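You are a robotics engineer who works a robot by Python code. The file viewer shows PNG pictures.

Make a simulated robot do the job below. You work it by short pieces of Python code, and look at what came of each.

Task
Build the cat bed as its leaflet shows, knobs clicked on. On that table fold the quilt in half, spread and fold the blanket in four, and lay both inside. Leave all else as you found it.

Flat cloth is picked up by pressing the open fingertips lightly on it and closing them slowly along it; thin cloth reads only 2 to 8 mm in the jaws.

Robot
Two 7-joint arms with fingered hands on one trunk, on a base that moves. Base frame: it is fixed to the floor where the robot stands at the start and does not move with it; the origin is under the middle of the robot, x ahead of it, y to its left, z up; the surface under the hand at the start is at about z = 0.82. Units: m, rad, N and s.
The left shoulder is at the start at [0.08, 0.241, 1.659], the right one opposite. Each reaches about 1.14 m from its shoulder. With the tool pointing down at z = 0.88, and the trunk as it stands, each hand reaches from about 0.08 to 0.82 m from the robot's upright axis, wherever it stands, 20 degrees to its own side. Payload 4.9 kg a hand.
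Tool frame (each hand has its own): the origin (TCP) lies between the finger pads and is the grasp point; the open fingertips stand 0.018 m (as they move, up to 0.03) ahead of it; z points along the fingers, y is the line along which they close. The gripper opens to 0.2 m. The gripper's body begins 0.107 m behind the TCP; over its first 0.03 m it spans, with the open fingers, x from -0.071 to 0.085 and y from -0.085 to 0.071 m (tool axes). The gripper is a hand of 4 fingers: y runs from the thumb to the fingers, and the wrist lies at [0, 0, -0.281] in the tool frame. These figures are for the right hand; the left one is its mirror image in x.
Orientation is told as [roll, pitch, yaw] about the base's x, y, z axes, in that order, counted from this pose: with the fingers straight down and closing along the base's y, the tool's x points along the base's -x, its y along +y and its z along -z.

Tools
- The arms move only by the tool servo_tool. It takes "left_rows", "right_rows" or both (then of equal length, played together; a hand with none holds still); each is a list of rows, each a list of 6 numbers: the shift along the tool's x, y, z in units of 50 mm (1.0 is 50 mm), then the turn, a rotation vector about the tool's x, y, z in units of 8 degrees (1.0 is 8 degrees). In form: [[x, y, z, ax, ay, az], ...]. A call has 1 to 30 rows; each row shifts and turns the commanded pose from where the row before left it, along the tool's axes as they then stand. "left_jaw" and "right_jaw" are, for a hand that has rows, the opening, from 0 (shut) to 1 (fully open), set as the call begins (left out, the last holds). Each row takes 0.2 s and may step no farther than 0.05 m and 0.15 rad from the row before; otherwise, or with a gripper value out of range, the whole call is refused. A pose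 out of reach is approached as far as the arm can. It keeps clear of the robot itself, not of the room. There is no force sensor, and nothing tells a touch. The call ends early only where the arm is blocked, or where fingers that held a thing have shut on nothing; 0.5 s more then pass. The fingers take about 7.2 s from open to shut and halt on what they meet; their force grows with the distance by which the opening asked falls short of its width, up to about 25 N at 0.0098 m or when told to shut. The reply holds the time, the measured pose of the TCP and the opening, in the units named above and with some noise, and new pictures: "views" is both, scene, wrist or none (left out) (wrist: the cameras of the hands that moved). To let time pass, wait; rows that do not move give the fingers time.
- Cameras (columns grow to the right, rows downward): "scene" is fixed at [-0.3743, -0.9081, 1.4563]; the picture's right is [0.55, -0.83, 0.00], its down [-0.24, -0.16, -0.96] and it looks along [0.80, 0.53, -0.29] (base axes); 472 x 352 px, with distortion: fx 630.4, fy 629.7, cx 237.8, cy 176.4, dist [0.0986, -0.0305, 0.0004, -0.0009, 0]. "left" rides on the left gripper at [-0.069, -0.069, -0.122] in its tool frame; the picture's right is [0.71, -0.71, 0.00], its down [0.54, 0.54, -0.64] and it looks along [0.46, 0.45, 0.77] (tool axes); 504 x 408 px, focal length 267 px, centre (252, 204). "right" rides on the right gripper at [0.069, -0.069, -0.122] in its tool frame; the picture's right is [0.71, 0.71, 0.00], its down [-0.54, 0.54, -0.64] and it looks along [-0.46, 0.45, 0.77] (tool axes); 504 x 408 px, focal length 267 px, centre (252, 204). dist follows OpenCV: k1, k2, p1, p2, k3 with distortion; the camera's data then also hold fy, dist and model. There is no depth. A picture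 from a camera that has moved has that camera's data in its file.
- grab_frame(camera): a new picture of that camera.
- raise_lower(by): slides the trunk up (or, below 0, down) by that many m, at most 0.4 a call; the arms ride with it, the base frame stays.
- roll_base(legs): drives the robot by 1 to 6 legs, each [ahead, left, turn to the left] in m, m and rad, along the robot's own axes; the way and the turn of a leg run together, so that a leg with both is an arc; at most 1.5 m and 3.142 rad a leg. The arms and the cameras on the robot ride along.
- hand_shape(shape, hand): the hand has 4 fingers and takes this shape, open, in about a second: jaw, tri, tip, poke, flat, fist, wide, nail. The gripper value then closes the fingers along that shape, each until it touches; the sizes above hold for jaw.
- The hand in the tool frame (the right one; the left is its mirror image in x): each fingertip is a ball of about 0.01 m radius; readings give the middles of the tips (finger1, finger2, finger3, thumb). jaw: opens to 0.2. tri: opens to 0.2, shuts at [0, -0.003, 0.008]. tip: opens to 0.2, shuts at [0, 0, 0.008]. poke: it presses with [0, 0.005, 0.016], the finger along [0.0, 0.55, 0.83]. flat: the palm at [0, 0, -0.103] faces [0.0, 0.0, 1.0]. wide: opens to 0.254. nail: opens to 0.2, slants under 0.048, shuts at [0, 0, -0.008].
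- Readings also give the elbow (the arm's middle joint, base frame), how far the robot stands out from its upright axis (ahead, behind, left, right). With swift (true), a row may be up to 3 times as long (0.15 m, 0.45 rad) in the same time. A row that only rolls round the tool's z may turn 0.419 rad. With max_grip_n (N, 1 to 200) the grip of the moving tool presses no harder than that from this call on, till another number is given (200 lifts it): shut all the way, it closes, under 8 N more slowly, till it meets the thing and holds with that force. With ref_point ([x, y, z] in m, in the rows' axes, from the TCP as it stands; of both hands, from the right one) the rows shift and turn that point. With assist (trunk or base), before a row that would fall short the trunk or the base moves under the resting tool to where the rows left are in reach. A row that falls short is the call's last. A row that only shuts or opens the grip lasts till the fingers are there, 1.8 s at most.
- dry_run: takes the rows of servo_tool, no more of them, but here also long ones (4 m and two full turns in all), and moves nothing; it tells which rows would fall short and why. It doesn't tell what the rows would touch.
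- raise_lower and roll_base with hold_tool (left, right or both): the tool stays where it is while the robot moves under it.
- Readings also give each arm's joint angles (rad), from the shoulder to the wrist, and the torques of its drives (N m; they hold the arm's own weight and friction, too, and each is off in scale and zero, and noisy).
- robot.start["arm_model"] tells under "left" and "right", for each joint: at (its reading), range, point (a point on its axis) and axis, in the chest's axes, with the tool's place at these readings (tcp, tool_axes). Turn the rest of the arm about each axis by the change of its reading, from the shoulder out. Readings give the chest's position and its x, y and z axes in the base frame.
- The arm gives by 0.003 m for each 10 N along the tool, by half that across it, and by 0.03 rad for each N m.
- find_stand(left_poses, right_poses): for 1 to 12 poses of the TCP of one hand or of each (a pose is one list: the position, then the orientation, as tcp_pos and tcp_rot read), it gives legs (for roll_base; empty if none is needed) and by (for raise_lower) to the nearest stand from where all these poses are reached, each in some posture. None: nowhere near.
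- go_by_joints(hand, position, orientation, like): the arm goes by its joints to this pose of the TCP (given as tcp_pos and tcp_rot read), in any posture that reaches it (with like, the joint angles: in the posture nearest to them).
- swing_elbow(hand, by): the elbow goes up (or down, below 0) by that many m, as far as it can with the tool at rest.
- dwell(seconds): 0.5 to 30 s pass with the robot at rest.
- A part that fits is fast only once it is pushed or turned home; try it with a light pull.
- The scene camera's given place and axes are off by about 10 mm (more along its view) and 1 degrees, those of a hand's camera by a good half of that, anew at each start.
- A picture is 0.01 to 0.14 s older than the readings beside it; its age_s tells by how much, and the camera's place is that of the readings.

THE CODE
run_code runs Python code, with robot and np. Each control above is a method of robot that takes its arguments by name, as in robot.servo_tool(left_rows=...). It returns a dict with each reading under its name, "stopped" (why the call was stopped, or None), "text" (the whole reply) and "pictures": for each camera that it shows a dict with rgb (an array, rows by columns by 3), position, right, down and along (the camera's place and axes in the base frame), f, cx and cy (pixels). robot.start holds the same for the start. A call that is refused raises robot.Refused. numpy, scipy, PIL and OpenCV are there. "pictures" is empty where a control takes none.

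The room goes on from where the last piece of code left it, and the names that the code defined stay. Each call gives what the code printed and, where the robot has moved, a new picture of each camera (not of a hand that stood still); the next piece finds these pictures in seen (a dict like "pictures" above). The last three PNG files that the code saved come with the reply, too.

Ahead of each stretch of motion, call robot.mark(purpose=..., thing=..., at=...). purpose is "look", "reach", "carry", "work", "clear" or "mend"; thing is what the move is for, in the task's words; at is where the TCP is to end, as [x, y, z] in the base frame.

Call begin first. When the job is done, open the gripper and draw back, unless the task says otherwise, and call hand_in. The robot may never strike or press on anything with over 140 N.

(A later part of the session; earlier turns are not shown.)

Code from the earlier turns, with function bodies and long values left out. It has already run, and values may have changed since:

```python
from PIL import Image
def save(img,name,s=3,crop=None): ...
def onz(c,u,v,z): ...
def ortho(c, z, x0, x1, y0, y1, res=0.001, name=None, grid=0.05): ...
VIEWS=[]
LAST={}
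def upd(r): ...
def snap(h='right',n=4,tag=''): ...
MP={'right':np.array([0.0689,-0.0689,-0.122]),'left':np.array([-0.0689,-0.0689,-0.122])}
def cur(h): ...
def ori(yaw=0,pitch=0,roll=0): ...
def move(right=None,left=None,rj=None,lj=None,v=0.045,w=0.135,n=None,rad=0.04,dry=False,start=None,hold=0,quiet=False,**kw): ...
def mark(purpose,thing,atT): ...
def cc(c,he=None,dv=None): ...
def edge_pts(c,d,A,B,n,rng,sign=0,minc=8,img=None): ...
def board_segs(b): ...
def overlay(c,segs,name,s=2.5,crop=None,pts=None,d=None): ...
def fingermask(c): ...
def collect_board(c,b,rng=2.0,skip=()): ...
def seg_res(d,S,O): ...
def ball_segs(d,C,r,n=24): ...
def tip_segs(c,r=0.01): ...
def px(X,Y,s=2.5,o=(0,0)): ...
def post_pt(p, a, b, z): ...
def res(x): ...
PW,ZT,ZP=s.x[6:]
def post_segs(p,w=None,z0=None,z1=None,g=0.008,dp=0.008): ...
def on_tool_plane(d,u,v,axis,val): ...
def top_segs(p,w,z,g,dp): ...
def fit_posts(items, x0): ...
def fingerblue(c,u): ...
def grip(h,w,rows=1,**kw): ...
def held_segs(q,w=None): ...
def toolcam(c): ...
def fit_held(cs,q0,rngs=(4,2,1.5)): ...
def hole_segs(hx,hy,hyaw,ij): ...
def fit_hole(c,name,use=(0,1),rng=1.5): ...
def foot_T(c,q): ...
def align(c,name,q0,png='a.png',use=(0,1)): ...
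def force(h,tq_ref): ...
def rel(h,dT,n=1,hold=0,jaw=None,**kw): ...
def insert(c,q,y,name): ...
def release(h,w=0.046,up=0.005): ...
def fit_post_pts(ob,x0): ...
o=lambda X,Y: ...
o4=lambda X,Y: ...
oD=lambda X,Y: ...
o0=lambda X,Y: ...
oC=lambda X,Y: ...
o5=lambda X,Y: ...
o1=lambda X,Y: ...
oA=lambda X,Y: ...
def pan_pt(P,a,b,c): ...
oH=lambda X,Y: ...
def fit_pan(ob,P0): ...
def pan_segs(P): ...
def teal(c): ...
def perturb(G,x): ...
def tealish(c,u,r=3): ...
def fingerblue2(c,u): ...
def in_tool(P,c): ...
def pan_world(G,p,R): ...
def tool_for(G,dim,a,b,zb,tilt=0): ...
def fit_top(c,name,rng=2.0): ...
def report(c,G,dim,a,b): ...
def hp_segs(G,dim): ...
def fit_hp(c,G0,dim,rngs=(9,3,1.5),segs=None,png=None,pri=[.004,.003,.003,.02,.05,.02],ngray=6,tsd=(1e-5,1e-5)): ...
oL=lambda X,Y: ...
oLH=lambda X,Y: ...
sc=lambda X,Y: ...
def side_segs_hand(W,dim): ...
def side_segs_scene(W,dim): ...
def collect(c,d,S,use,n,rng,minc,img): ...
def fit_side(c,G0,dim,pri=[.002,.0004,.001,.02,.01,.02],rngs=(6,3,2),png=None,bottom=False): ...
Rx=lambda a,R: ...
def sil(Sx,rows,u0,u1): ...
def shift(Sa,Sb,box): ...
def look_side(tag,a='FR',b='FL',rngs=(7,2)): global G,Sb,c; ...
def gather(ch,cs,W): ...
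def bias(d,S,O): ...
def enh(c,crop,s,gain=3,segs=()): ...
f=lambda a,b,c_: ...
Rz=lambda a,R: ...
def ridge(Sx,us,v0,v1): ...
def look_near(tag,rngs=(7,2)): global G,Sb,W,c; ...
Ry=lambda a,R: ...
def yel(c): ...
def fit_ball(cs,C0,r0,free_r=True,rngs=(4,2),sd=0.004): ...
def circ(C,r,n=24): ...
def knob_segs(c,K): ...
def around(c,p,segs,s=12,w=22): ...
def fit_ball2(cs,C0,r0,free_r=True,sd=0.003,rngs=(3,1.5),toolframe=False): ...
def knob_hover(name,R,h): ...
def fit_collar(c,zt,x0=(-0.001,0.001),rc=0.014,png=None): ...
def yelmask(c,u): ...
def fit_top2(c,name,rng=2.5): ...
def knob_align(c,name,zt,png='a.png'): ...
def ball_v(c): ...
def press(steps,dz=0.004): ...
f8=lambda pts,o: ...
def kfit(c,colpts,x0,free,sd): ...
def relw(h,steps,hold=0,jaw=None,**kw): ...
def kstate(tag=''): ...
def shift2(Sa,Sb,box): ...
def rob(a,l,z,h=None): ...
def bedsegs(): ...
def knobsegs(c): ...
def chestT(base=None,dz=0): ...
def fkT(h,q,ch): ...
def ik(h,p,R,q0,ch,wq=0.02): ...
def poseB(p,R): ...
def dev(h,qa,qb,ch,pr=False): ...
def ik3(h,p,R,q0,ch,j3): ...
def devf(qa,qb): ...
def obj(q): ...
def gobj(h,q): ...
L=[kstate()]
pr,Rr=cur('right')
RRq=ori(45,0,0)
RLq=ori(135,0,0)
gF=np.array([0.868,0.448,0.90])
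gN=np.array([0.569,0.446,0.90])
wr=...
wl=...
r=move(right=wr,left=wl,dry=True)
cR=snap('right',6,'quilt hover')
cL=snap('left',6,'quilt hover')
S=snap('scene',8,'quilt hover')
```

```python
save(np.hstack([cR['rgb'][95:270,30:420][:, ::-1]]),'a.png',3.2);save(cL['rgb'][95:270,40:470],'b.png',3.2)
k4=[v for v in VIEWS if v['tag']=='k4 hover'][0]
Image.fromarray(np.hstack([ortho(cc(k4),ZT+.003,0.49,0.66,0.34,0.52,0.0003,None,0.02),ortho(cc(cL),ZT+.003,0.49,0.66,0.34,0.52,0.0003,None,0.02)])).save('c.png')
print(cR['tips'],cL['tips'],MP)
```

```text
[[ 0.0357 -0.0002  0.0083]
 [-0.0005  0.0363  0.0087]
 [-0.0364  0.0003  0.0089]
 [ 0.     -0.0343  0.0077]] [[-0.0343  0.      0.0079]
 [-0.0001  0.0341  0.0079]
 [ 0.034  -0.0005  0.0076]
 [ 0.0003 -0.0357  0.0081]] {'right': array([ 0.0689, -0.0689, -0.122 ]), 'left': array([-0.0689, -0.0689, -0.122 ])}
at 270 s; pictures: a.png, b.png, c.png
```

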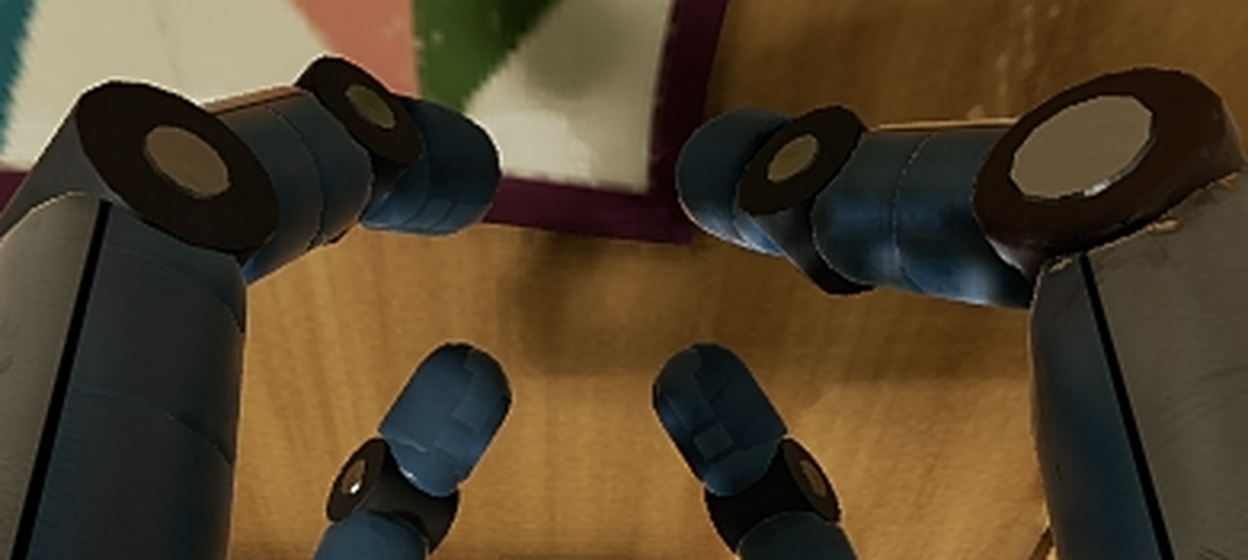

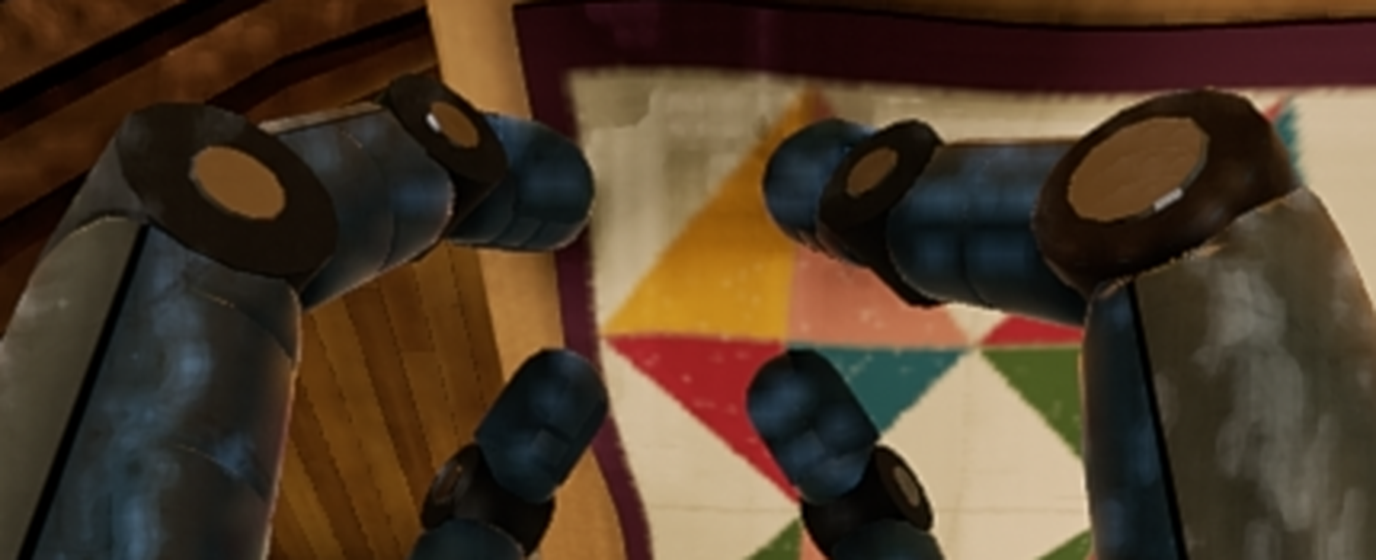

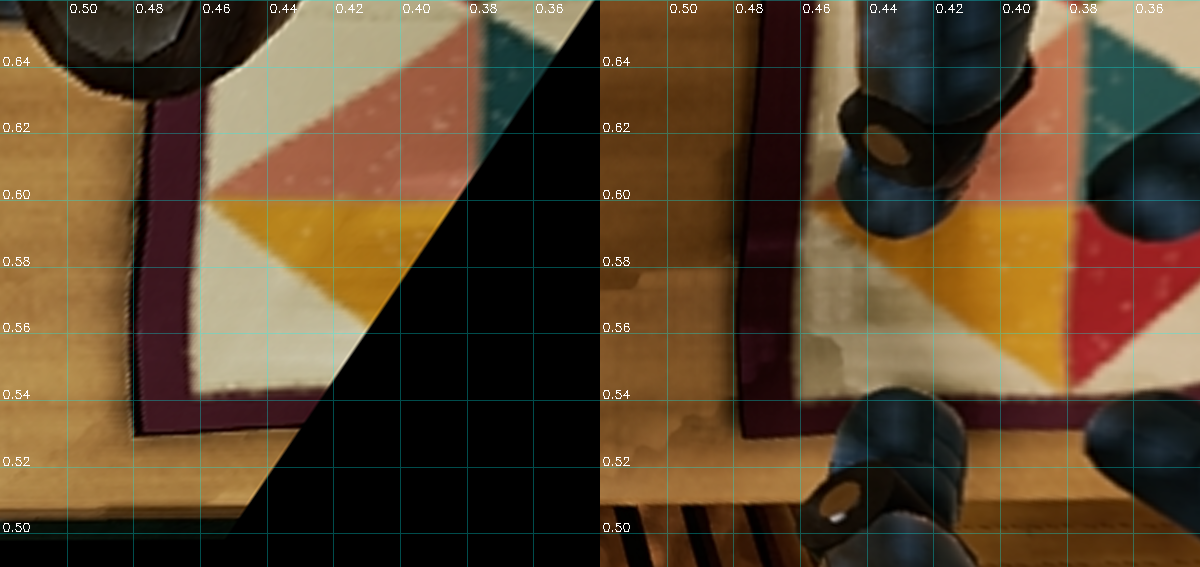

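```python
def both(dR=None,dL=None,n=1,hold=0,rj=None,lj=None,**kw):
    "shift the commanded poses (table frame), in n equal rows"
    a={}
    for h,d_,j in(('right',dR,rj),('left',dL,lj)):
        if d_ is None: continue
        p,R=cur(h);a[h+'_rows']=[list(map(float,np.r_[R.T@np.array(d_,float)/0.05/n,0,0,0]))]*n+[[0.]*6]*hold
        if j is not None: a[h+'_jaw']=float(j/0.2)
    r=upd(robot.servo_tool(**a,**kw))
    for h in('right','left'):
        if h+'_rows' in a: print(h,cur(h)[0].round(4),'w',r[h+'_gripper_width'],'F',force(h,TQ[h]) if h in TQ else '','tipz',np.array(r[h+'_fingertips'])[:,2])
    if r['stopped']: print('STOPPED',r['stopped'])
    return r
TQ={}
def tare(): TQ.update({h:np.array(LAST[h+'_joint torques']) for h in('right','left')})
gF=np.array([0.866,0.444,0.847]);gN=np.array([0.563,0.445,0.847])
mark('reach','quilt',gF-[0,0,0.007])
move(right=[(gF,RRq)],left=[(gN,RLq)],v=0.025);tare()
both([0,0,0.8405-cur('right')[0][2]],[0,0,0.8405-cur('left')[0][2]],2)
cR=snap('right',4,'quilt touch');cL=snap('left',4,'quilt touch');save(np.hstack([cR['rgb'][90:290,130:370],cL['rgb'][90:290,140:380]]),'a.png',2.8)
```

```text
right T [0.8659 0.4437 0.8471] rpy [ 0.08 -0.06 44.95] w 0.0515 q [0.428, 1.063, -2.201, 1.168, 1.234, -0.841, -1.112] elb [0.73 0.17 1.41]
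   rows 4 err mm [-0.1 -0.3  0.1] deg [ 0.09  0.01 -0.05] t 270.8
left T [0.5622 0.4455 0.8461] rpy [  0.02  -0.05 135.07] w 0.0507 q [0.469, 0.627, -2.126, 1.606, 0.543, -1.286, -0.976] elb [0.46 0.82 1.27]
   rows 4 err mm [-0.8  0.5 -0.9] deg [0.02 0.05 0.07] t 270.8
right [0.8655 0.4433 0.8419] w 0.0526 F [-3.1 -1.4  9.3] tipz [0.0083 0.009  0.0074 0.0077]
left [0.5618 0.4448 0.8416] w 0.0507 F [-0.5  0.5  4.2] tipz [0.0079 0.0079 0.0076 0.0081]
at 272 s; pictures: scene, right, left, a.png
```

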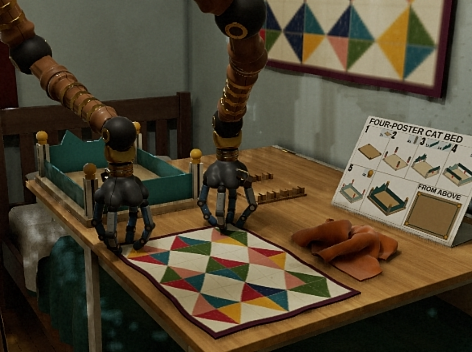

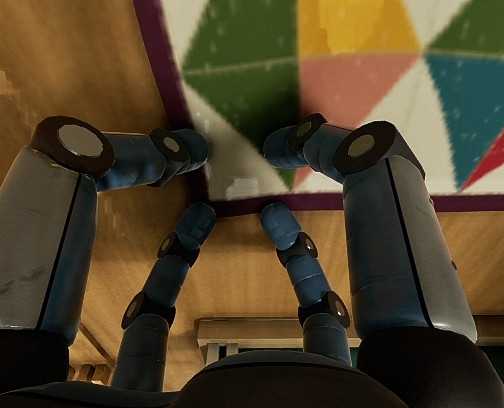

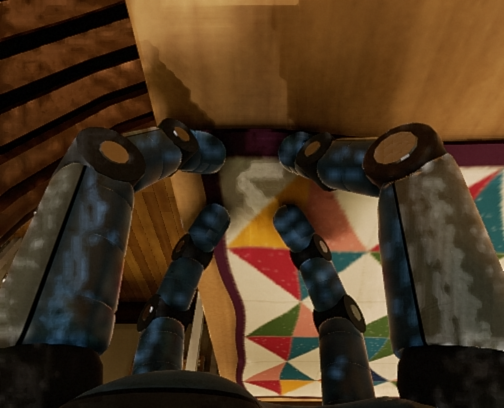

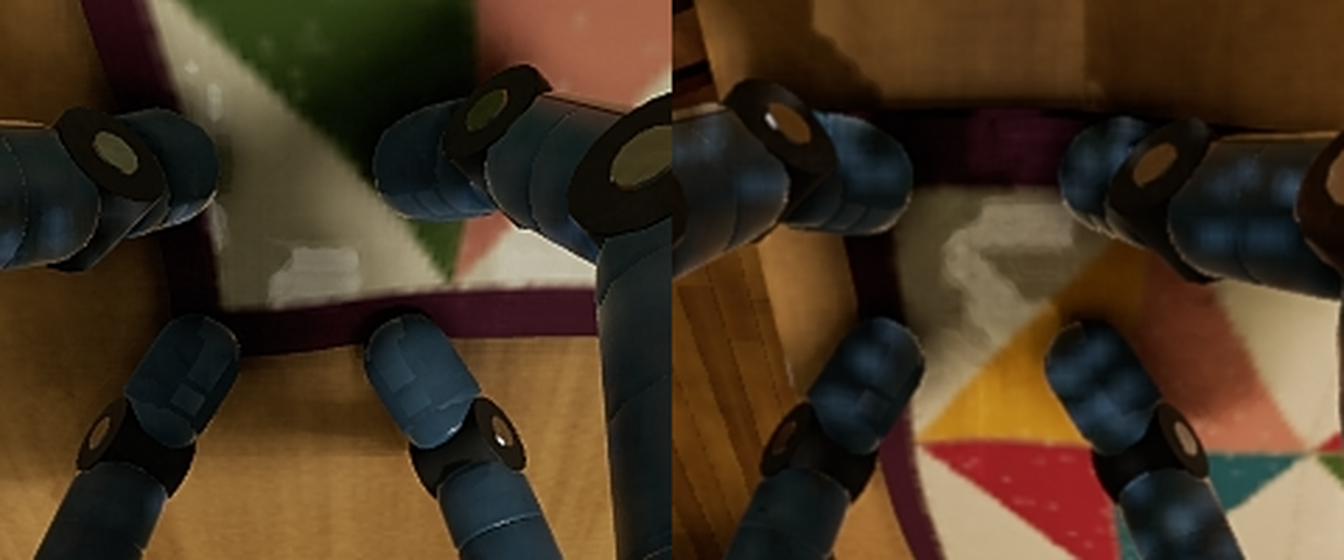

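```python
mark('work','quilt',gF-[0.012,0,0.006])
both([-0.007,0,0],[0.007,0,0],4,rj=0.028,lj=0.028)
c1=snap('right',3,'quilt half');c2=snap('left',3,'quilt half')
both([-0.005,0,0],[0.005,0,0],3,hold=3,rj=0,lj=0)
cR=snap('right',4,'quilt shut');cL=snap('left',4,'quilt shut')
save(np.vstack([np.hstack([a['rgb'][90:270,130:370],b['rgb'][90:270,140:380]]) for a,b in((c1,c2),(cR,cL))]),'a.png',2.8)
print(LAST['right_fingertips'],LAST['left_fingertips'])
S=snap('scene',6,'quilt shut');save(S['rgb'],'b.png',6,(85,185,285,285))
```

```text
right [0.8595 0.4438 0.8405] w 0.0304 F [-2.6 -1.6  5.2] tipz [0.0038 0.0017 0.0038 0.0034]
left [0.5695 0.4451 0.8407] w 0.0304 F [0.2 0.8 2.5] tipz [ 0.0013  0.0007 -0.0018  0.0024]
right [0.8537 0.4434 0.8407] w 0.0261 F [0.9 0.3 2.9] tipz [0.0032 0.0027 0.0038 0.0055]
left [0.5746 0.445  0.8407] w 0.0226 F [-0.3 -0.5  0.2] tipz [ 0.0021  0.0022 -0.0003  0.0046]
[[0.0125, -0.0012, 0.0032], [-0.0003, 0.0143, 0.0027], [-0.0143, -0.0004, 0.0038], [-0.0003, -0.0148, 0.0055]] [[-0.0103, 0.0008, 0.0021], [0.0002, 0.0095, 0.0022], [0.0065, -0.0023, -0.0003], [-0.0002, -0.0142, 0.0046]]
at 275 s; pictures: scene, right, left, a.png, b.png
```

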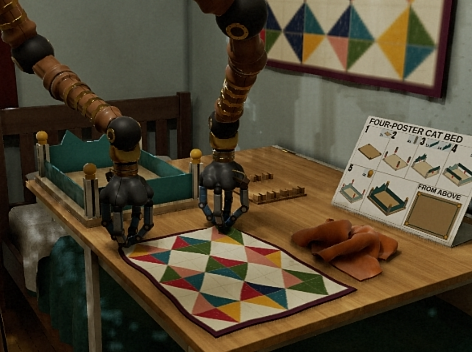

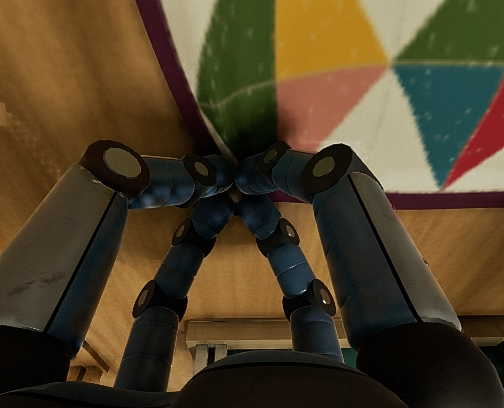

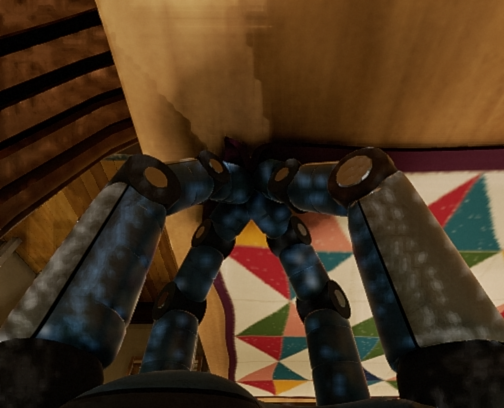

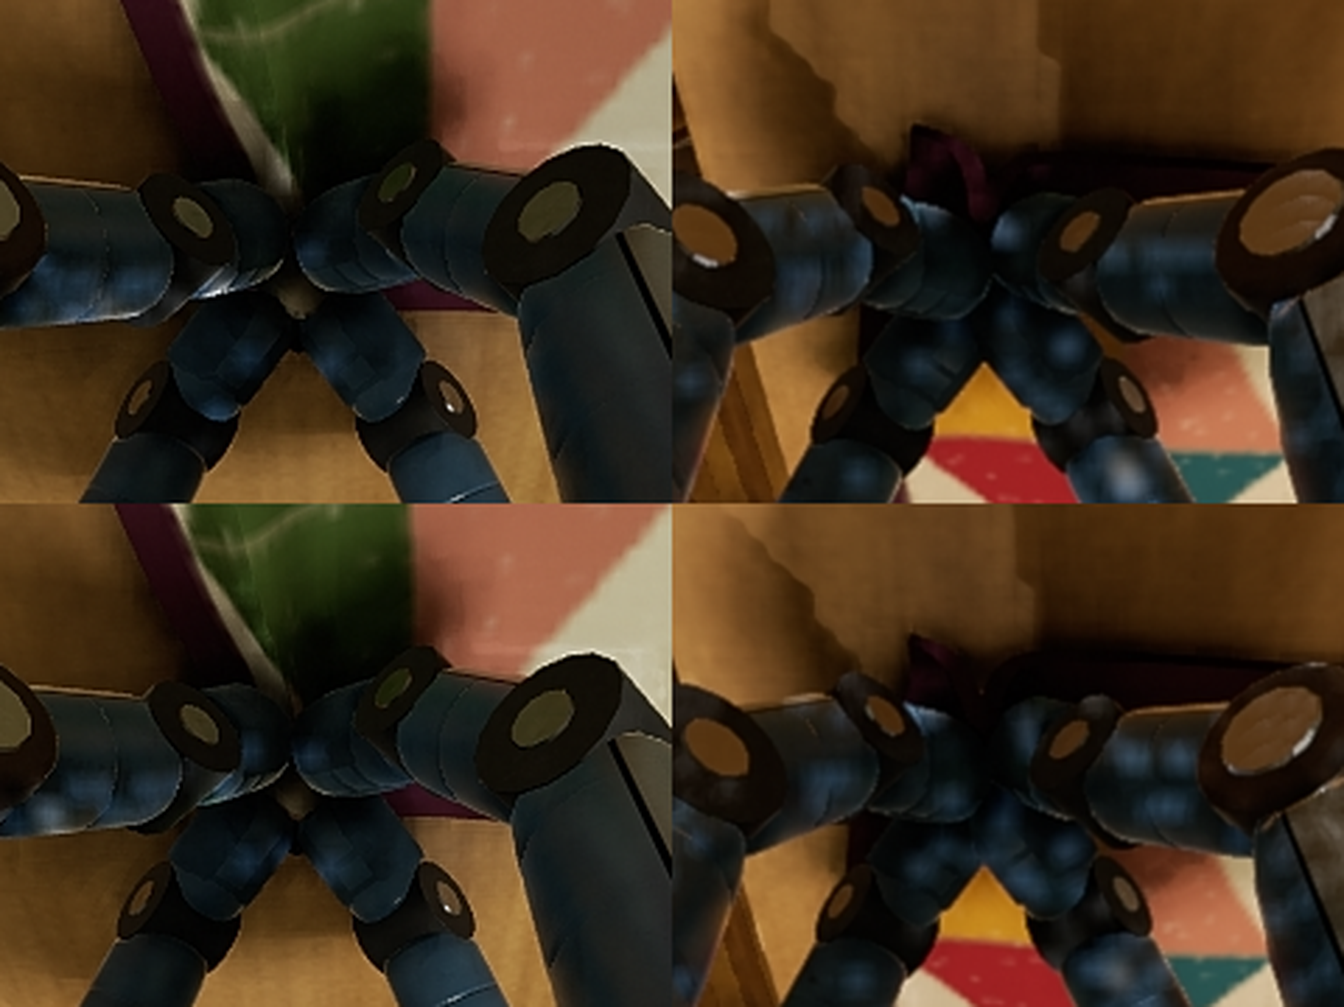

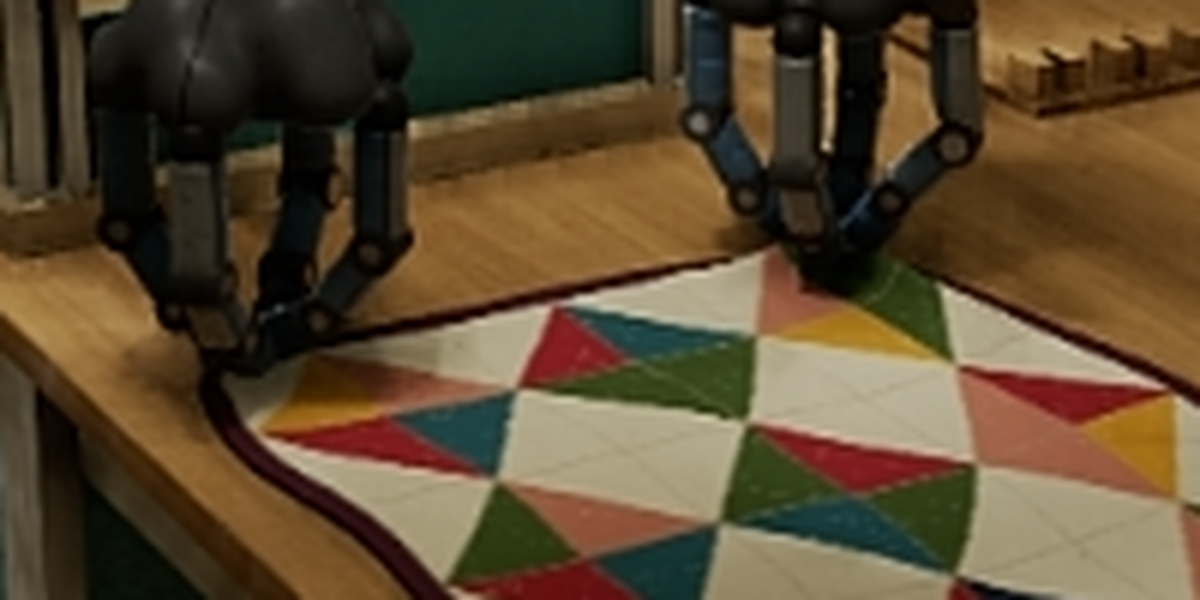

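```python
pr,_=cur('right');pl,_=cur('left')
mark('work','quilt',pr+[0,0,0.13])
move(right=[(pr+[0.003,0,0.13],RRq)],left=[(pl+[-0.003,0,0.13],RLq)],v=0.03)
print(LAST['right_fingertips'],LAST['left_fingertips'])
S=snap('scene',6,'quilt lift1');save(S['rgb'],'b.png',4,(70,120,380,350))
```

```text
right T [0.8564 0.4437 0.9699] rpy [ 0.1   0.07 44.93] w 0.0261 q [0.531, 1.271, -2.19, 1.531, 1.23, -0.969, -0.944] elb [0.76 0.12 1.49]
   rows 7 err mm [-0.2  0.4 -0.8] deg [ 0.02  0.12 -0.07] t 277.1
left T [0.5723 0.4453 0.9704] rpy [  0.02   0.01 135.07] w 0.0222 q [0.496, 0.726, -2.053, 1.902, 0.627, -1.522, -0.913] elb [0.49 0.85 1.3 ]
   rows 7 err mm [ 0.7  0.3 -0.3] deg [-0.02  0.01  0.07] t 277.1
[[0.0125, -0.0012, 0.0032], [0.0009, 0.0143, 0.0033], [-0.0139, -0.0015, 0.0035], [-0.0003, -0.0148, 0.0055]] [[-0.0103, 0.0008, 0.0021], [0.0002, 0.0095, 0.0022], [0.0065, -0.0023, -0.0003], [-0.0002, -0.0142, 0.0046]]
at 278 s; pictures: scene, right, left, b.png
```

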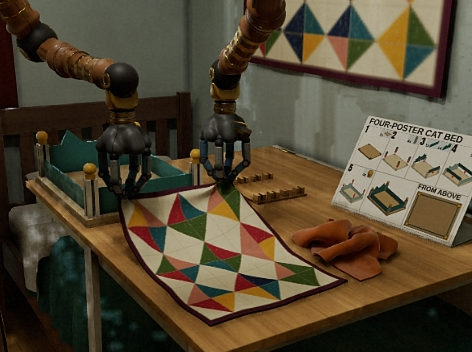

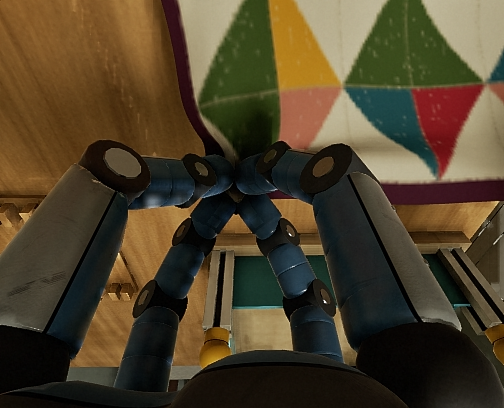

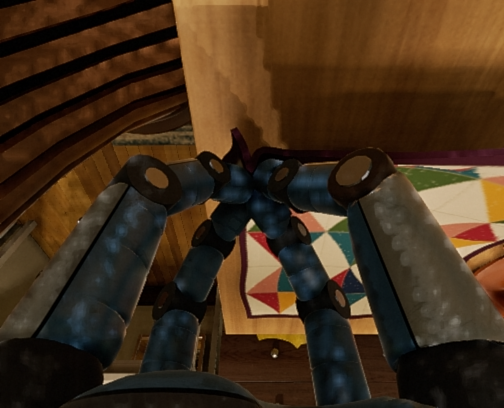

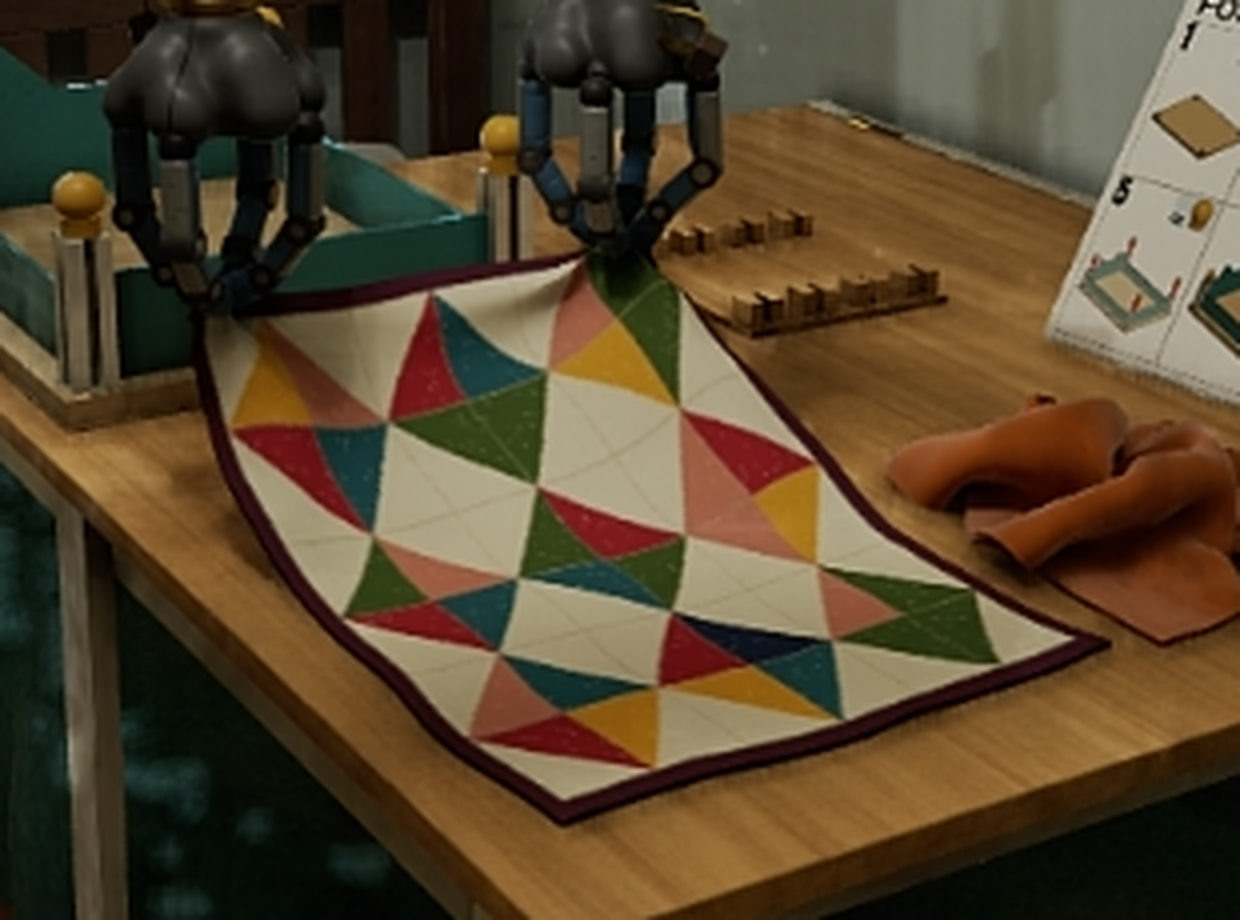

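```python
d=cc(S);f4=lambda u,v:(70+u/4-.5,120+v/4-.5)
print(onz(d,*f4(563,826),ZT).round(3),onz(d,*f4(1112,645),ZT).round(3))
XN,XF=0.587,0.873
tF=np.array([XF,0.56,1.15]);tN=np.array([XN,0.56,1.15])
wr=[(np.array([XF-0.006,0.50,1.08]),RRq),(tF,RRq)];wl=[(np.array([XN-0.006,0.50,1.08]),RLq),(tN,RLq)]
r=move(right=wr+[(np.array([XF,0.60,1.07]),RRq),(np.array([XF,0.37,0.86]),RRq)],left=wl+[(np.array([XN,0.60,1.07]),RLq),(np.array([XN,0.37,0.86]),RLq)],dry=True)
if 'every row' in r['text']:
    mark('work','quilt',tF);move(right=wr,left=wl,v=0.025)
    S=snap('scene',6,'quilt lift2');save(S['rgb'],'b.png',4,(60,40,370,300))
    ortho(cc(S),ZT+.002,0.48,1.0,0.15,0.7,0.0006,'a.png',0.05)
```

```text
[0.57  0.007 0.821] [0.937 0.021 0.821]
15 rows: every row is in reach
left fingertips at the last pose, as now bent (base frame): [[0.681, 0.117, 0.859], [0.676, 0.104, 0.859], [0.689, 0.103, 0.861], [0.698, 0.113, 0.857]]
right fingertips at the last pose, as now bent (base frame): [[0.936, -0.011, 0.858], [0.942, 0.008, 0.858], [0.961, -0.001, 0.858], [0.953, -0.019, 0.857]]
right T [0.8734 0.561  1.1495] rpy [ 0.06  0.11 44.94] w 0.0261 q [0.379, 1.477, -1.969, 1.614, 1.449, -1.18, -0.869] elb [0.79 0.18 1.59]
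   rows 11 err mm [ 0.4  1.  -0.5] deg [-0.04  0.12 -0.06] t 281.2
left T [0.5866 0.5597 1.15  ] rpy [  0.05   0.03 135.06] w 0.0222 q [0.716, 0.998, -1.946, 2.323, 0.908, -1.716, -0.894] elb [0.5  0.96 1.39]
   rows 11 err mm [-0.4 -0.3 -0. ] deg [-0.06  0.01  0.05] t 281.2
at 281 s; pictures: scene, right, left, b.png, a.png
```

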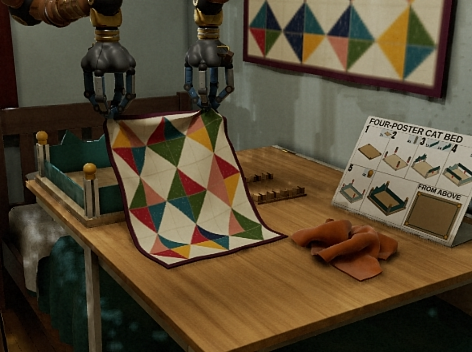

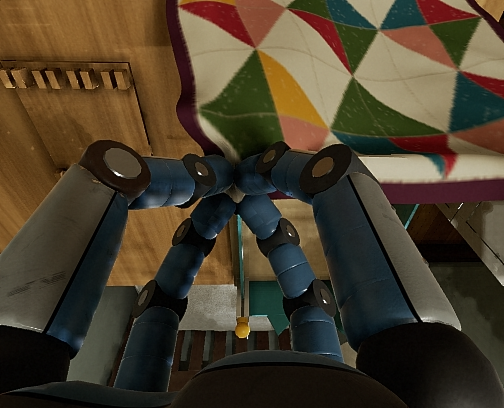

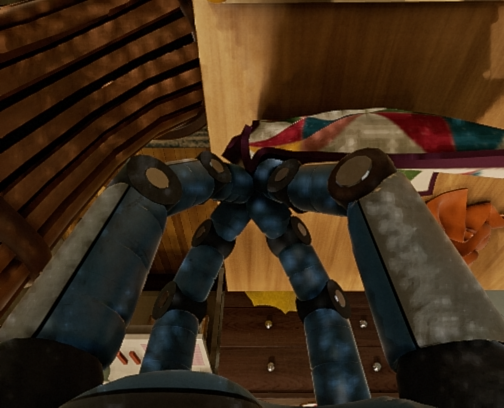

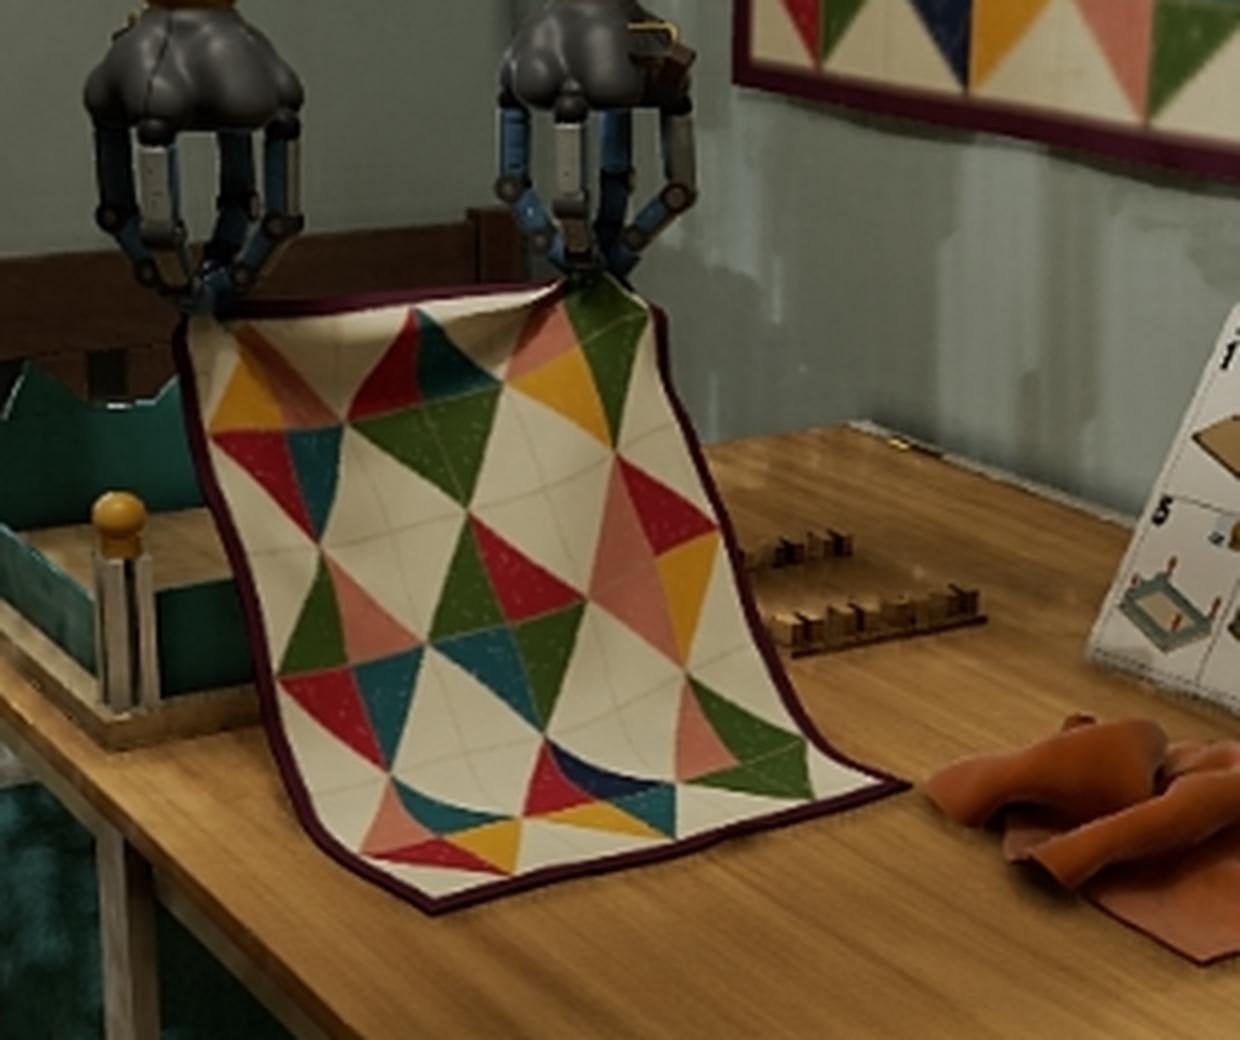

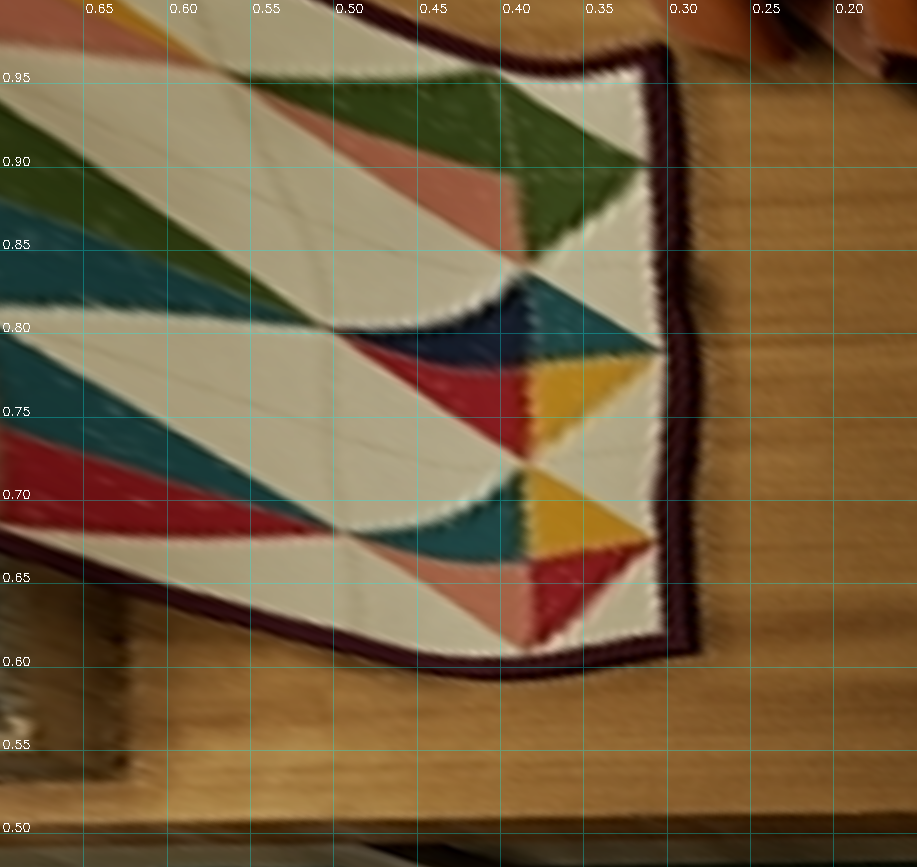

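```python
tF=np.array([XF+0.01,0.585,1.175]);tN=np.array([XN+0.01,0.605,1.175])
mark('work','quilt',tF);move(right=[(tF,RRq)],left=[(tN,RLq)],v=0.02)
S=snap('scene',8,'quilt lift3');save(S['rgb'],'b.png',4,(60,30,370,300))
ortho(cc(S),ZT+.002,0.48,1.05,0.2,0.7,0.0006,'a.png',0.05);cR=snap('right',4,'quilt lift3');cL=snap('left',4,'quilt lift3')
```

```text
right T [0.8823 0.5853 1.1748] rpy [ 0.03  0.11 44.95] w 0.0257 q [0.339, 1.492, -1.923, 1.574, 1.484, -1.22, -0.883] elb [0.8 0.2 1.6]
   rows 4 err mm [-0.7  0.3 -0.2] deg [-0.05  0.1  -0.05] t 283.1
left T [0.5974 0.6051 1.1749] rpy [  0.08   0.05 135.06] w 0.0222 q [0.819, 1.063, -1.918, 2.367, 0.976, -1.709, -0.965] elb [0.48 1.   1.42]
   rows 4 err mm [ 0.4  0.1 -0.1] deg [-0.09  0.02  0.06] t 283.1
at 284 s; pictures: scene, right, left, b.png, a.png
```

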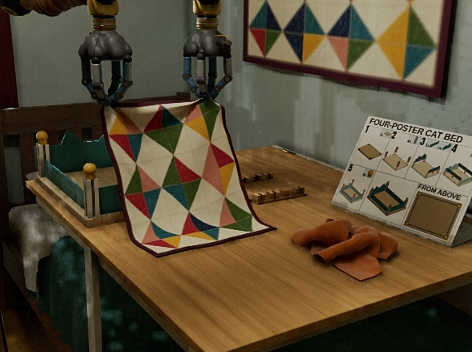

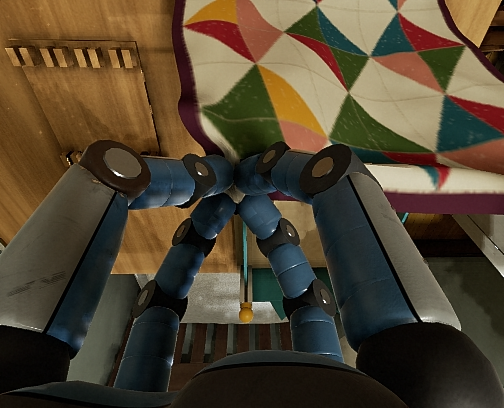

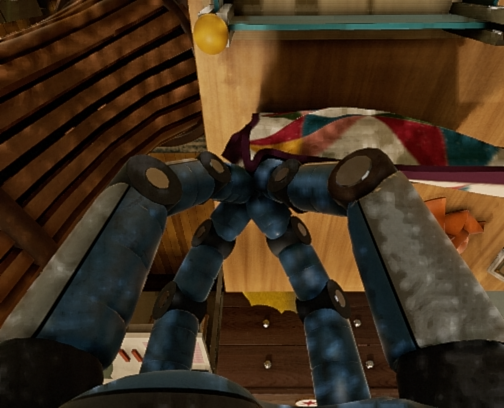

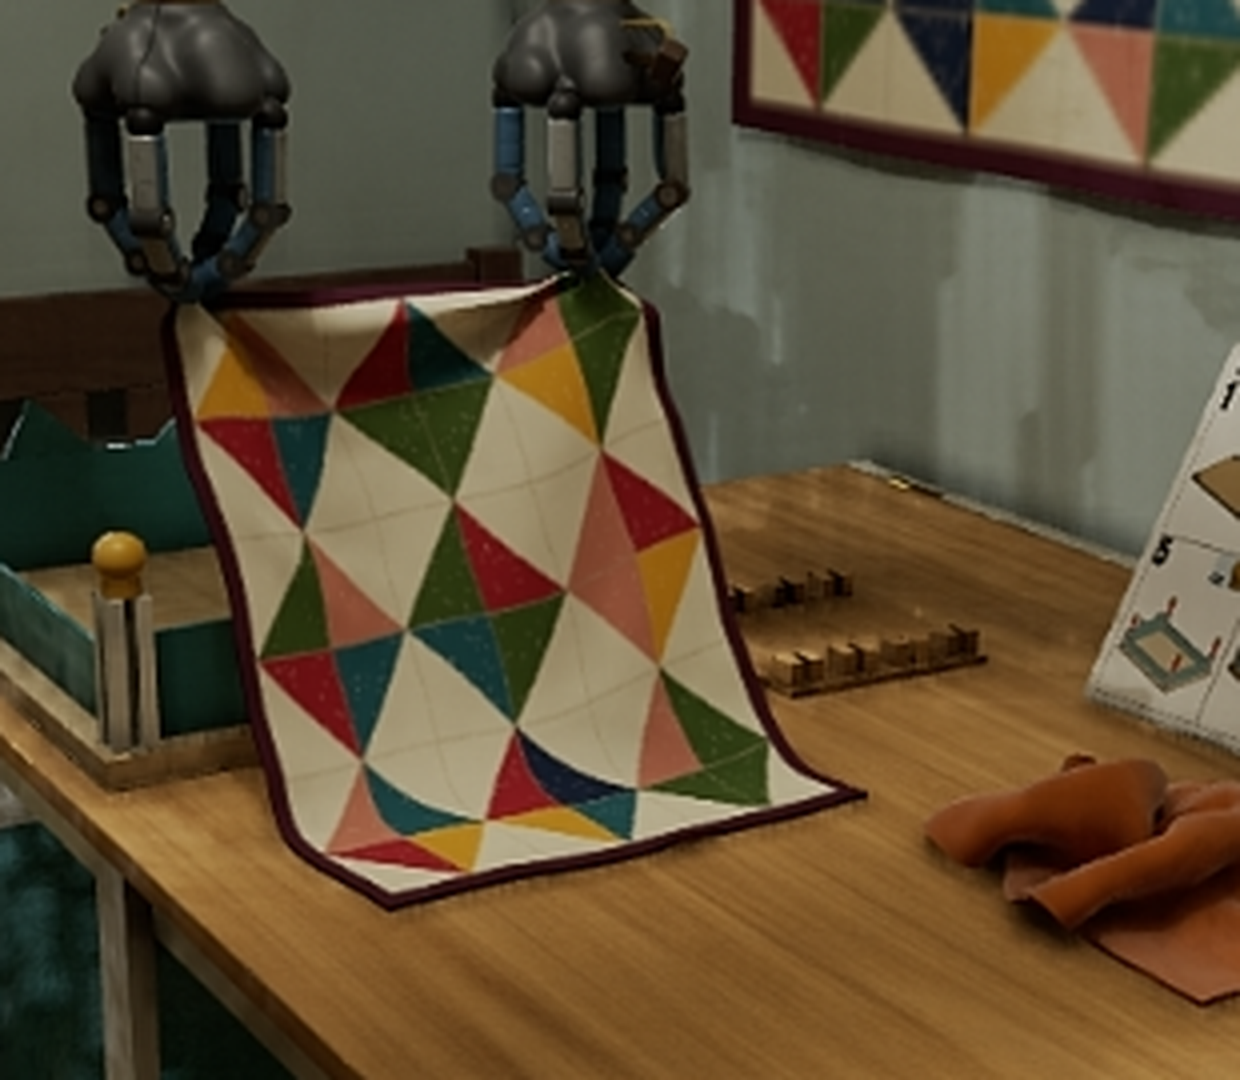

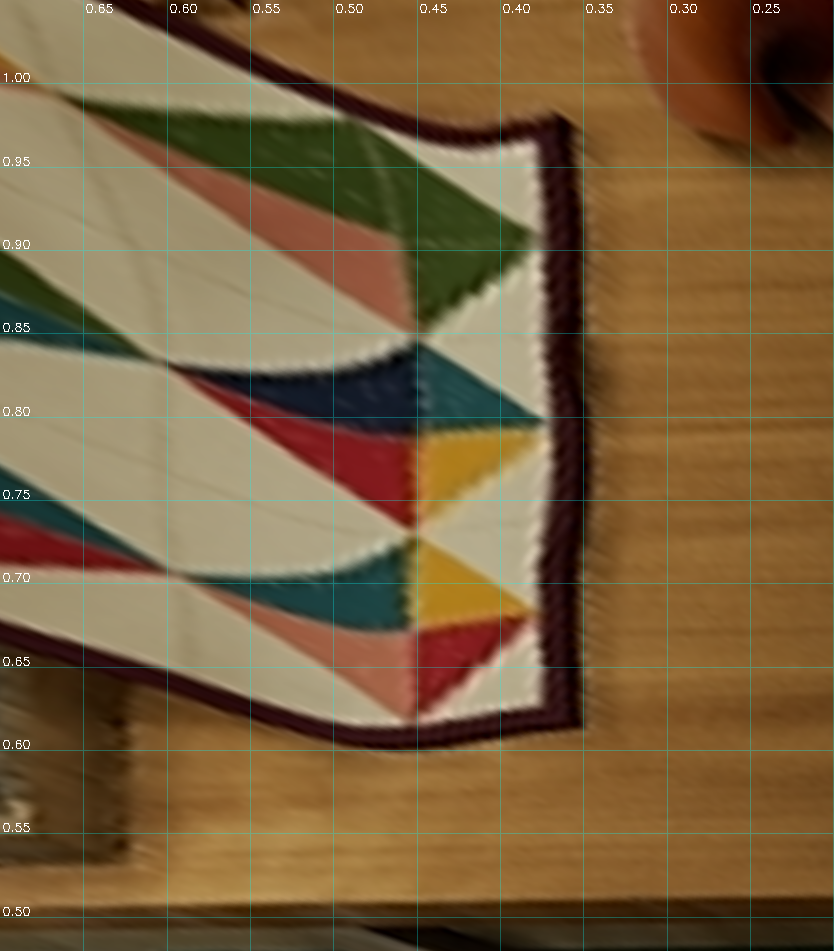

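```python
W=[(0.59,1.035,4,0.625,0.908),(0.505,0.945,20,0.645,0.926),(0.42,0.872,35,0.655,0.935)]
wr=[(np.array([xf,y,z]),Rx(a,RRq)) for y,z,a,xn,xf in W];wl=[(np.array([xn,y-0.002,z]),Rx(a,RLq)) for y,z,a,xn,xf in W]
r=move(right=wr,left=wl,dry=True,v=0.025,rad=0.025)
if 'every row' in r['text']:
    mark('work','quilt',wr[-1][0]);move(right=wr,left=wl,v=0.025,rad=0.025)
    S=snap('scene',8,'quilt fold1');save(S['rgb'],'b.png',5,(90,120,330,290))
    cR=snap('right',4,'quilt fold1');cL=snap('left',4,'quilt fold1');save(np.hstack([cR['rgb'],cL['rgb']]),'a.png',1.4)
```

```text
17 rows: every row is in reach
left fingertips at the last pose, as now bent (base frame): [[0.763, 0.135, 0.875], [0.759, 0.124, 0.867], [0.772, 0.121, 0.871], [0.78, 0.131, 0.875]]
right fingertips at the last pose, as now bent (base frame): [[1.015, 0.013, 0.865], [1.02, 0.028, 0.876], [1.039, 0.019, 0.876], [1.033, 0.005, 0.864]]
right T [0.9367 0.4182 0.8728] rpy [ 26.04 -24.1   39.44] w 0.0254 q [0.78, 0.852, -1.862, 0.977, 1.77, -0.717, -2.182] elb [0.65 0.08 1.34]
   rows 17 err mm [ 1.7 -1.8  0.8] deg [-0.11 -0.31 -0.  ] t 288.9
left T [0.6549 0.418  0.8721] rpy [-26.53 -23.9  140.45] w 0.0218 q [-0.415, 0.768, -1.677, 0.925, 0.785, -1.655, -0.974] elb [0.54 0.59 1.32]
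   rows 17 err mm [-0.1  0.   0.1] deg [ 0.11 -0.13 -0.3 ] t 288.9
at 289 s; pictures: scene, right, left, b.png, a.png
```

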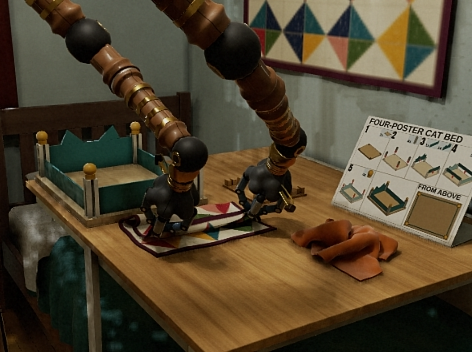

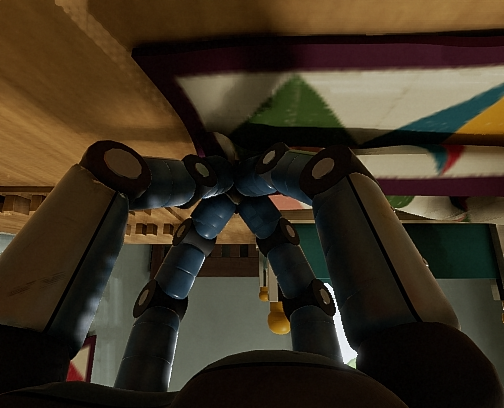

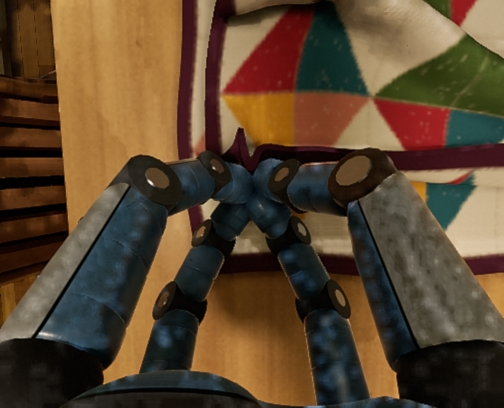

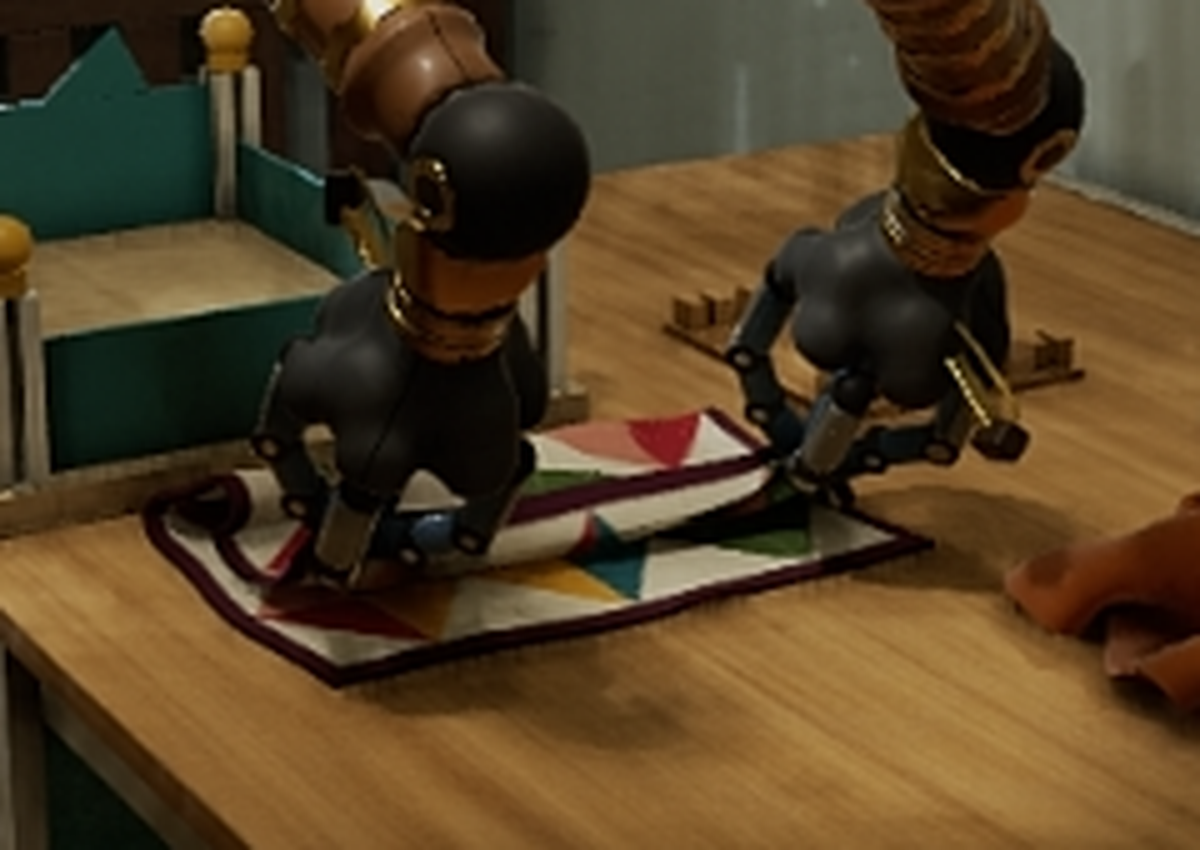

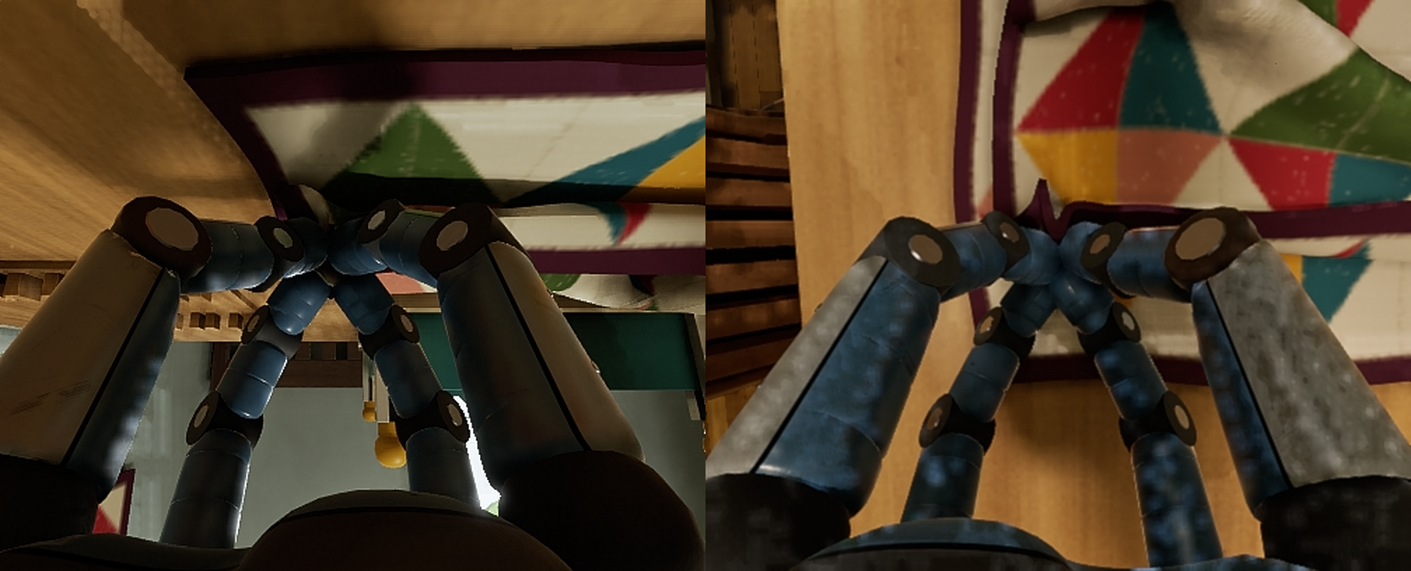

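```python
Image.fromarray(np.hstack([ortho(cc(cL),ZT+.006,0.55,1.0,0.30,0.66,0.0006,None,0.02),ortho(cc(S),ZT+.004,0.55,1.0,0.30,0.66,0.0006,None,0.02)])).save('a.png')
save(S['rgb'],'b.png',14,(110,195,190,262));save(S['rgb'],'c.png',14,(200,185,285,245))
```

```text
at 289 s; pictures: a.png, b.png, c.png
```

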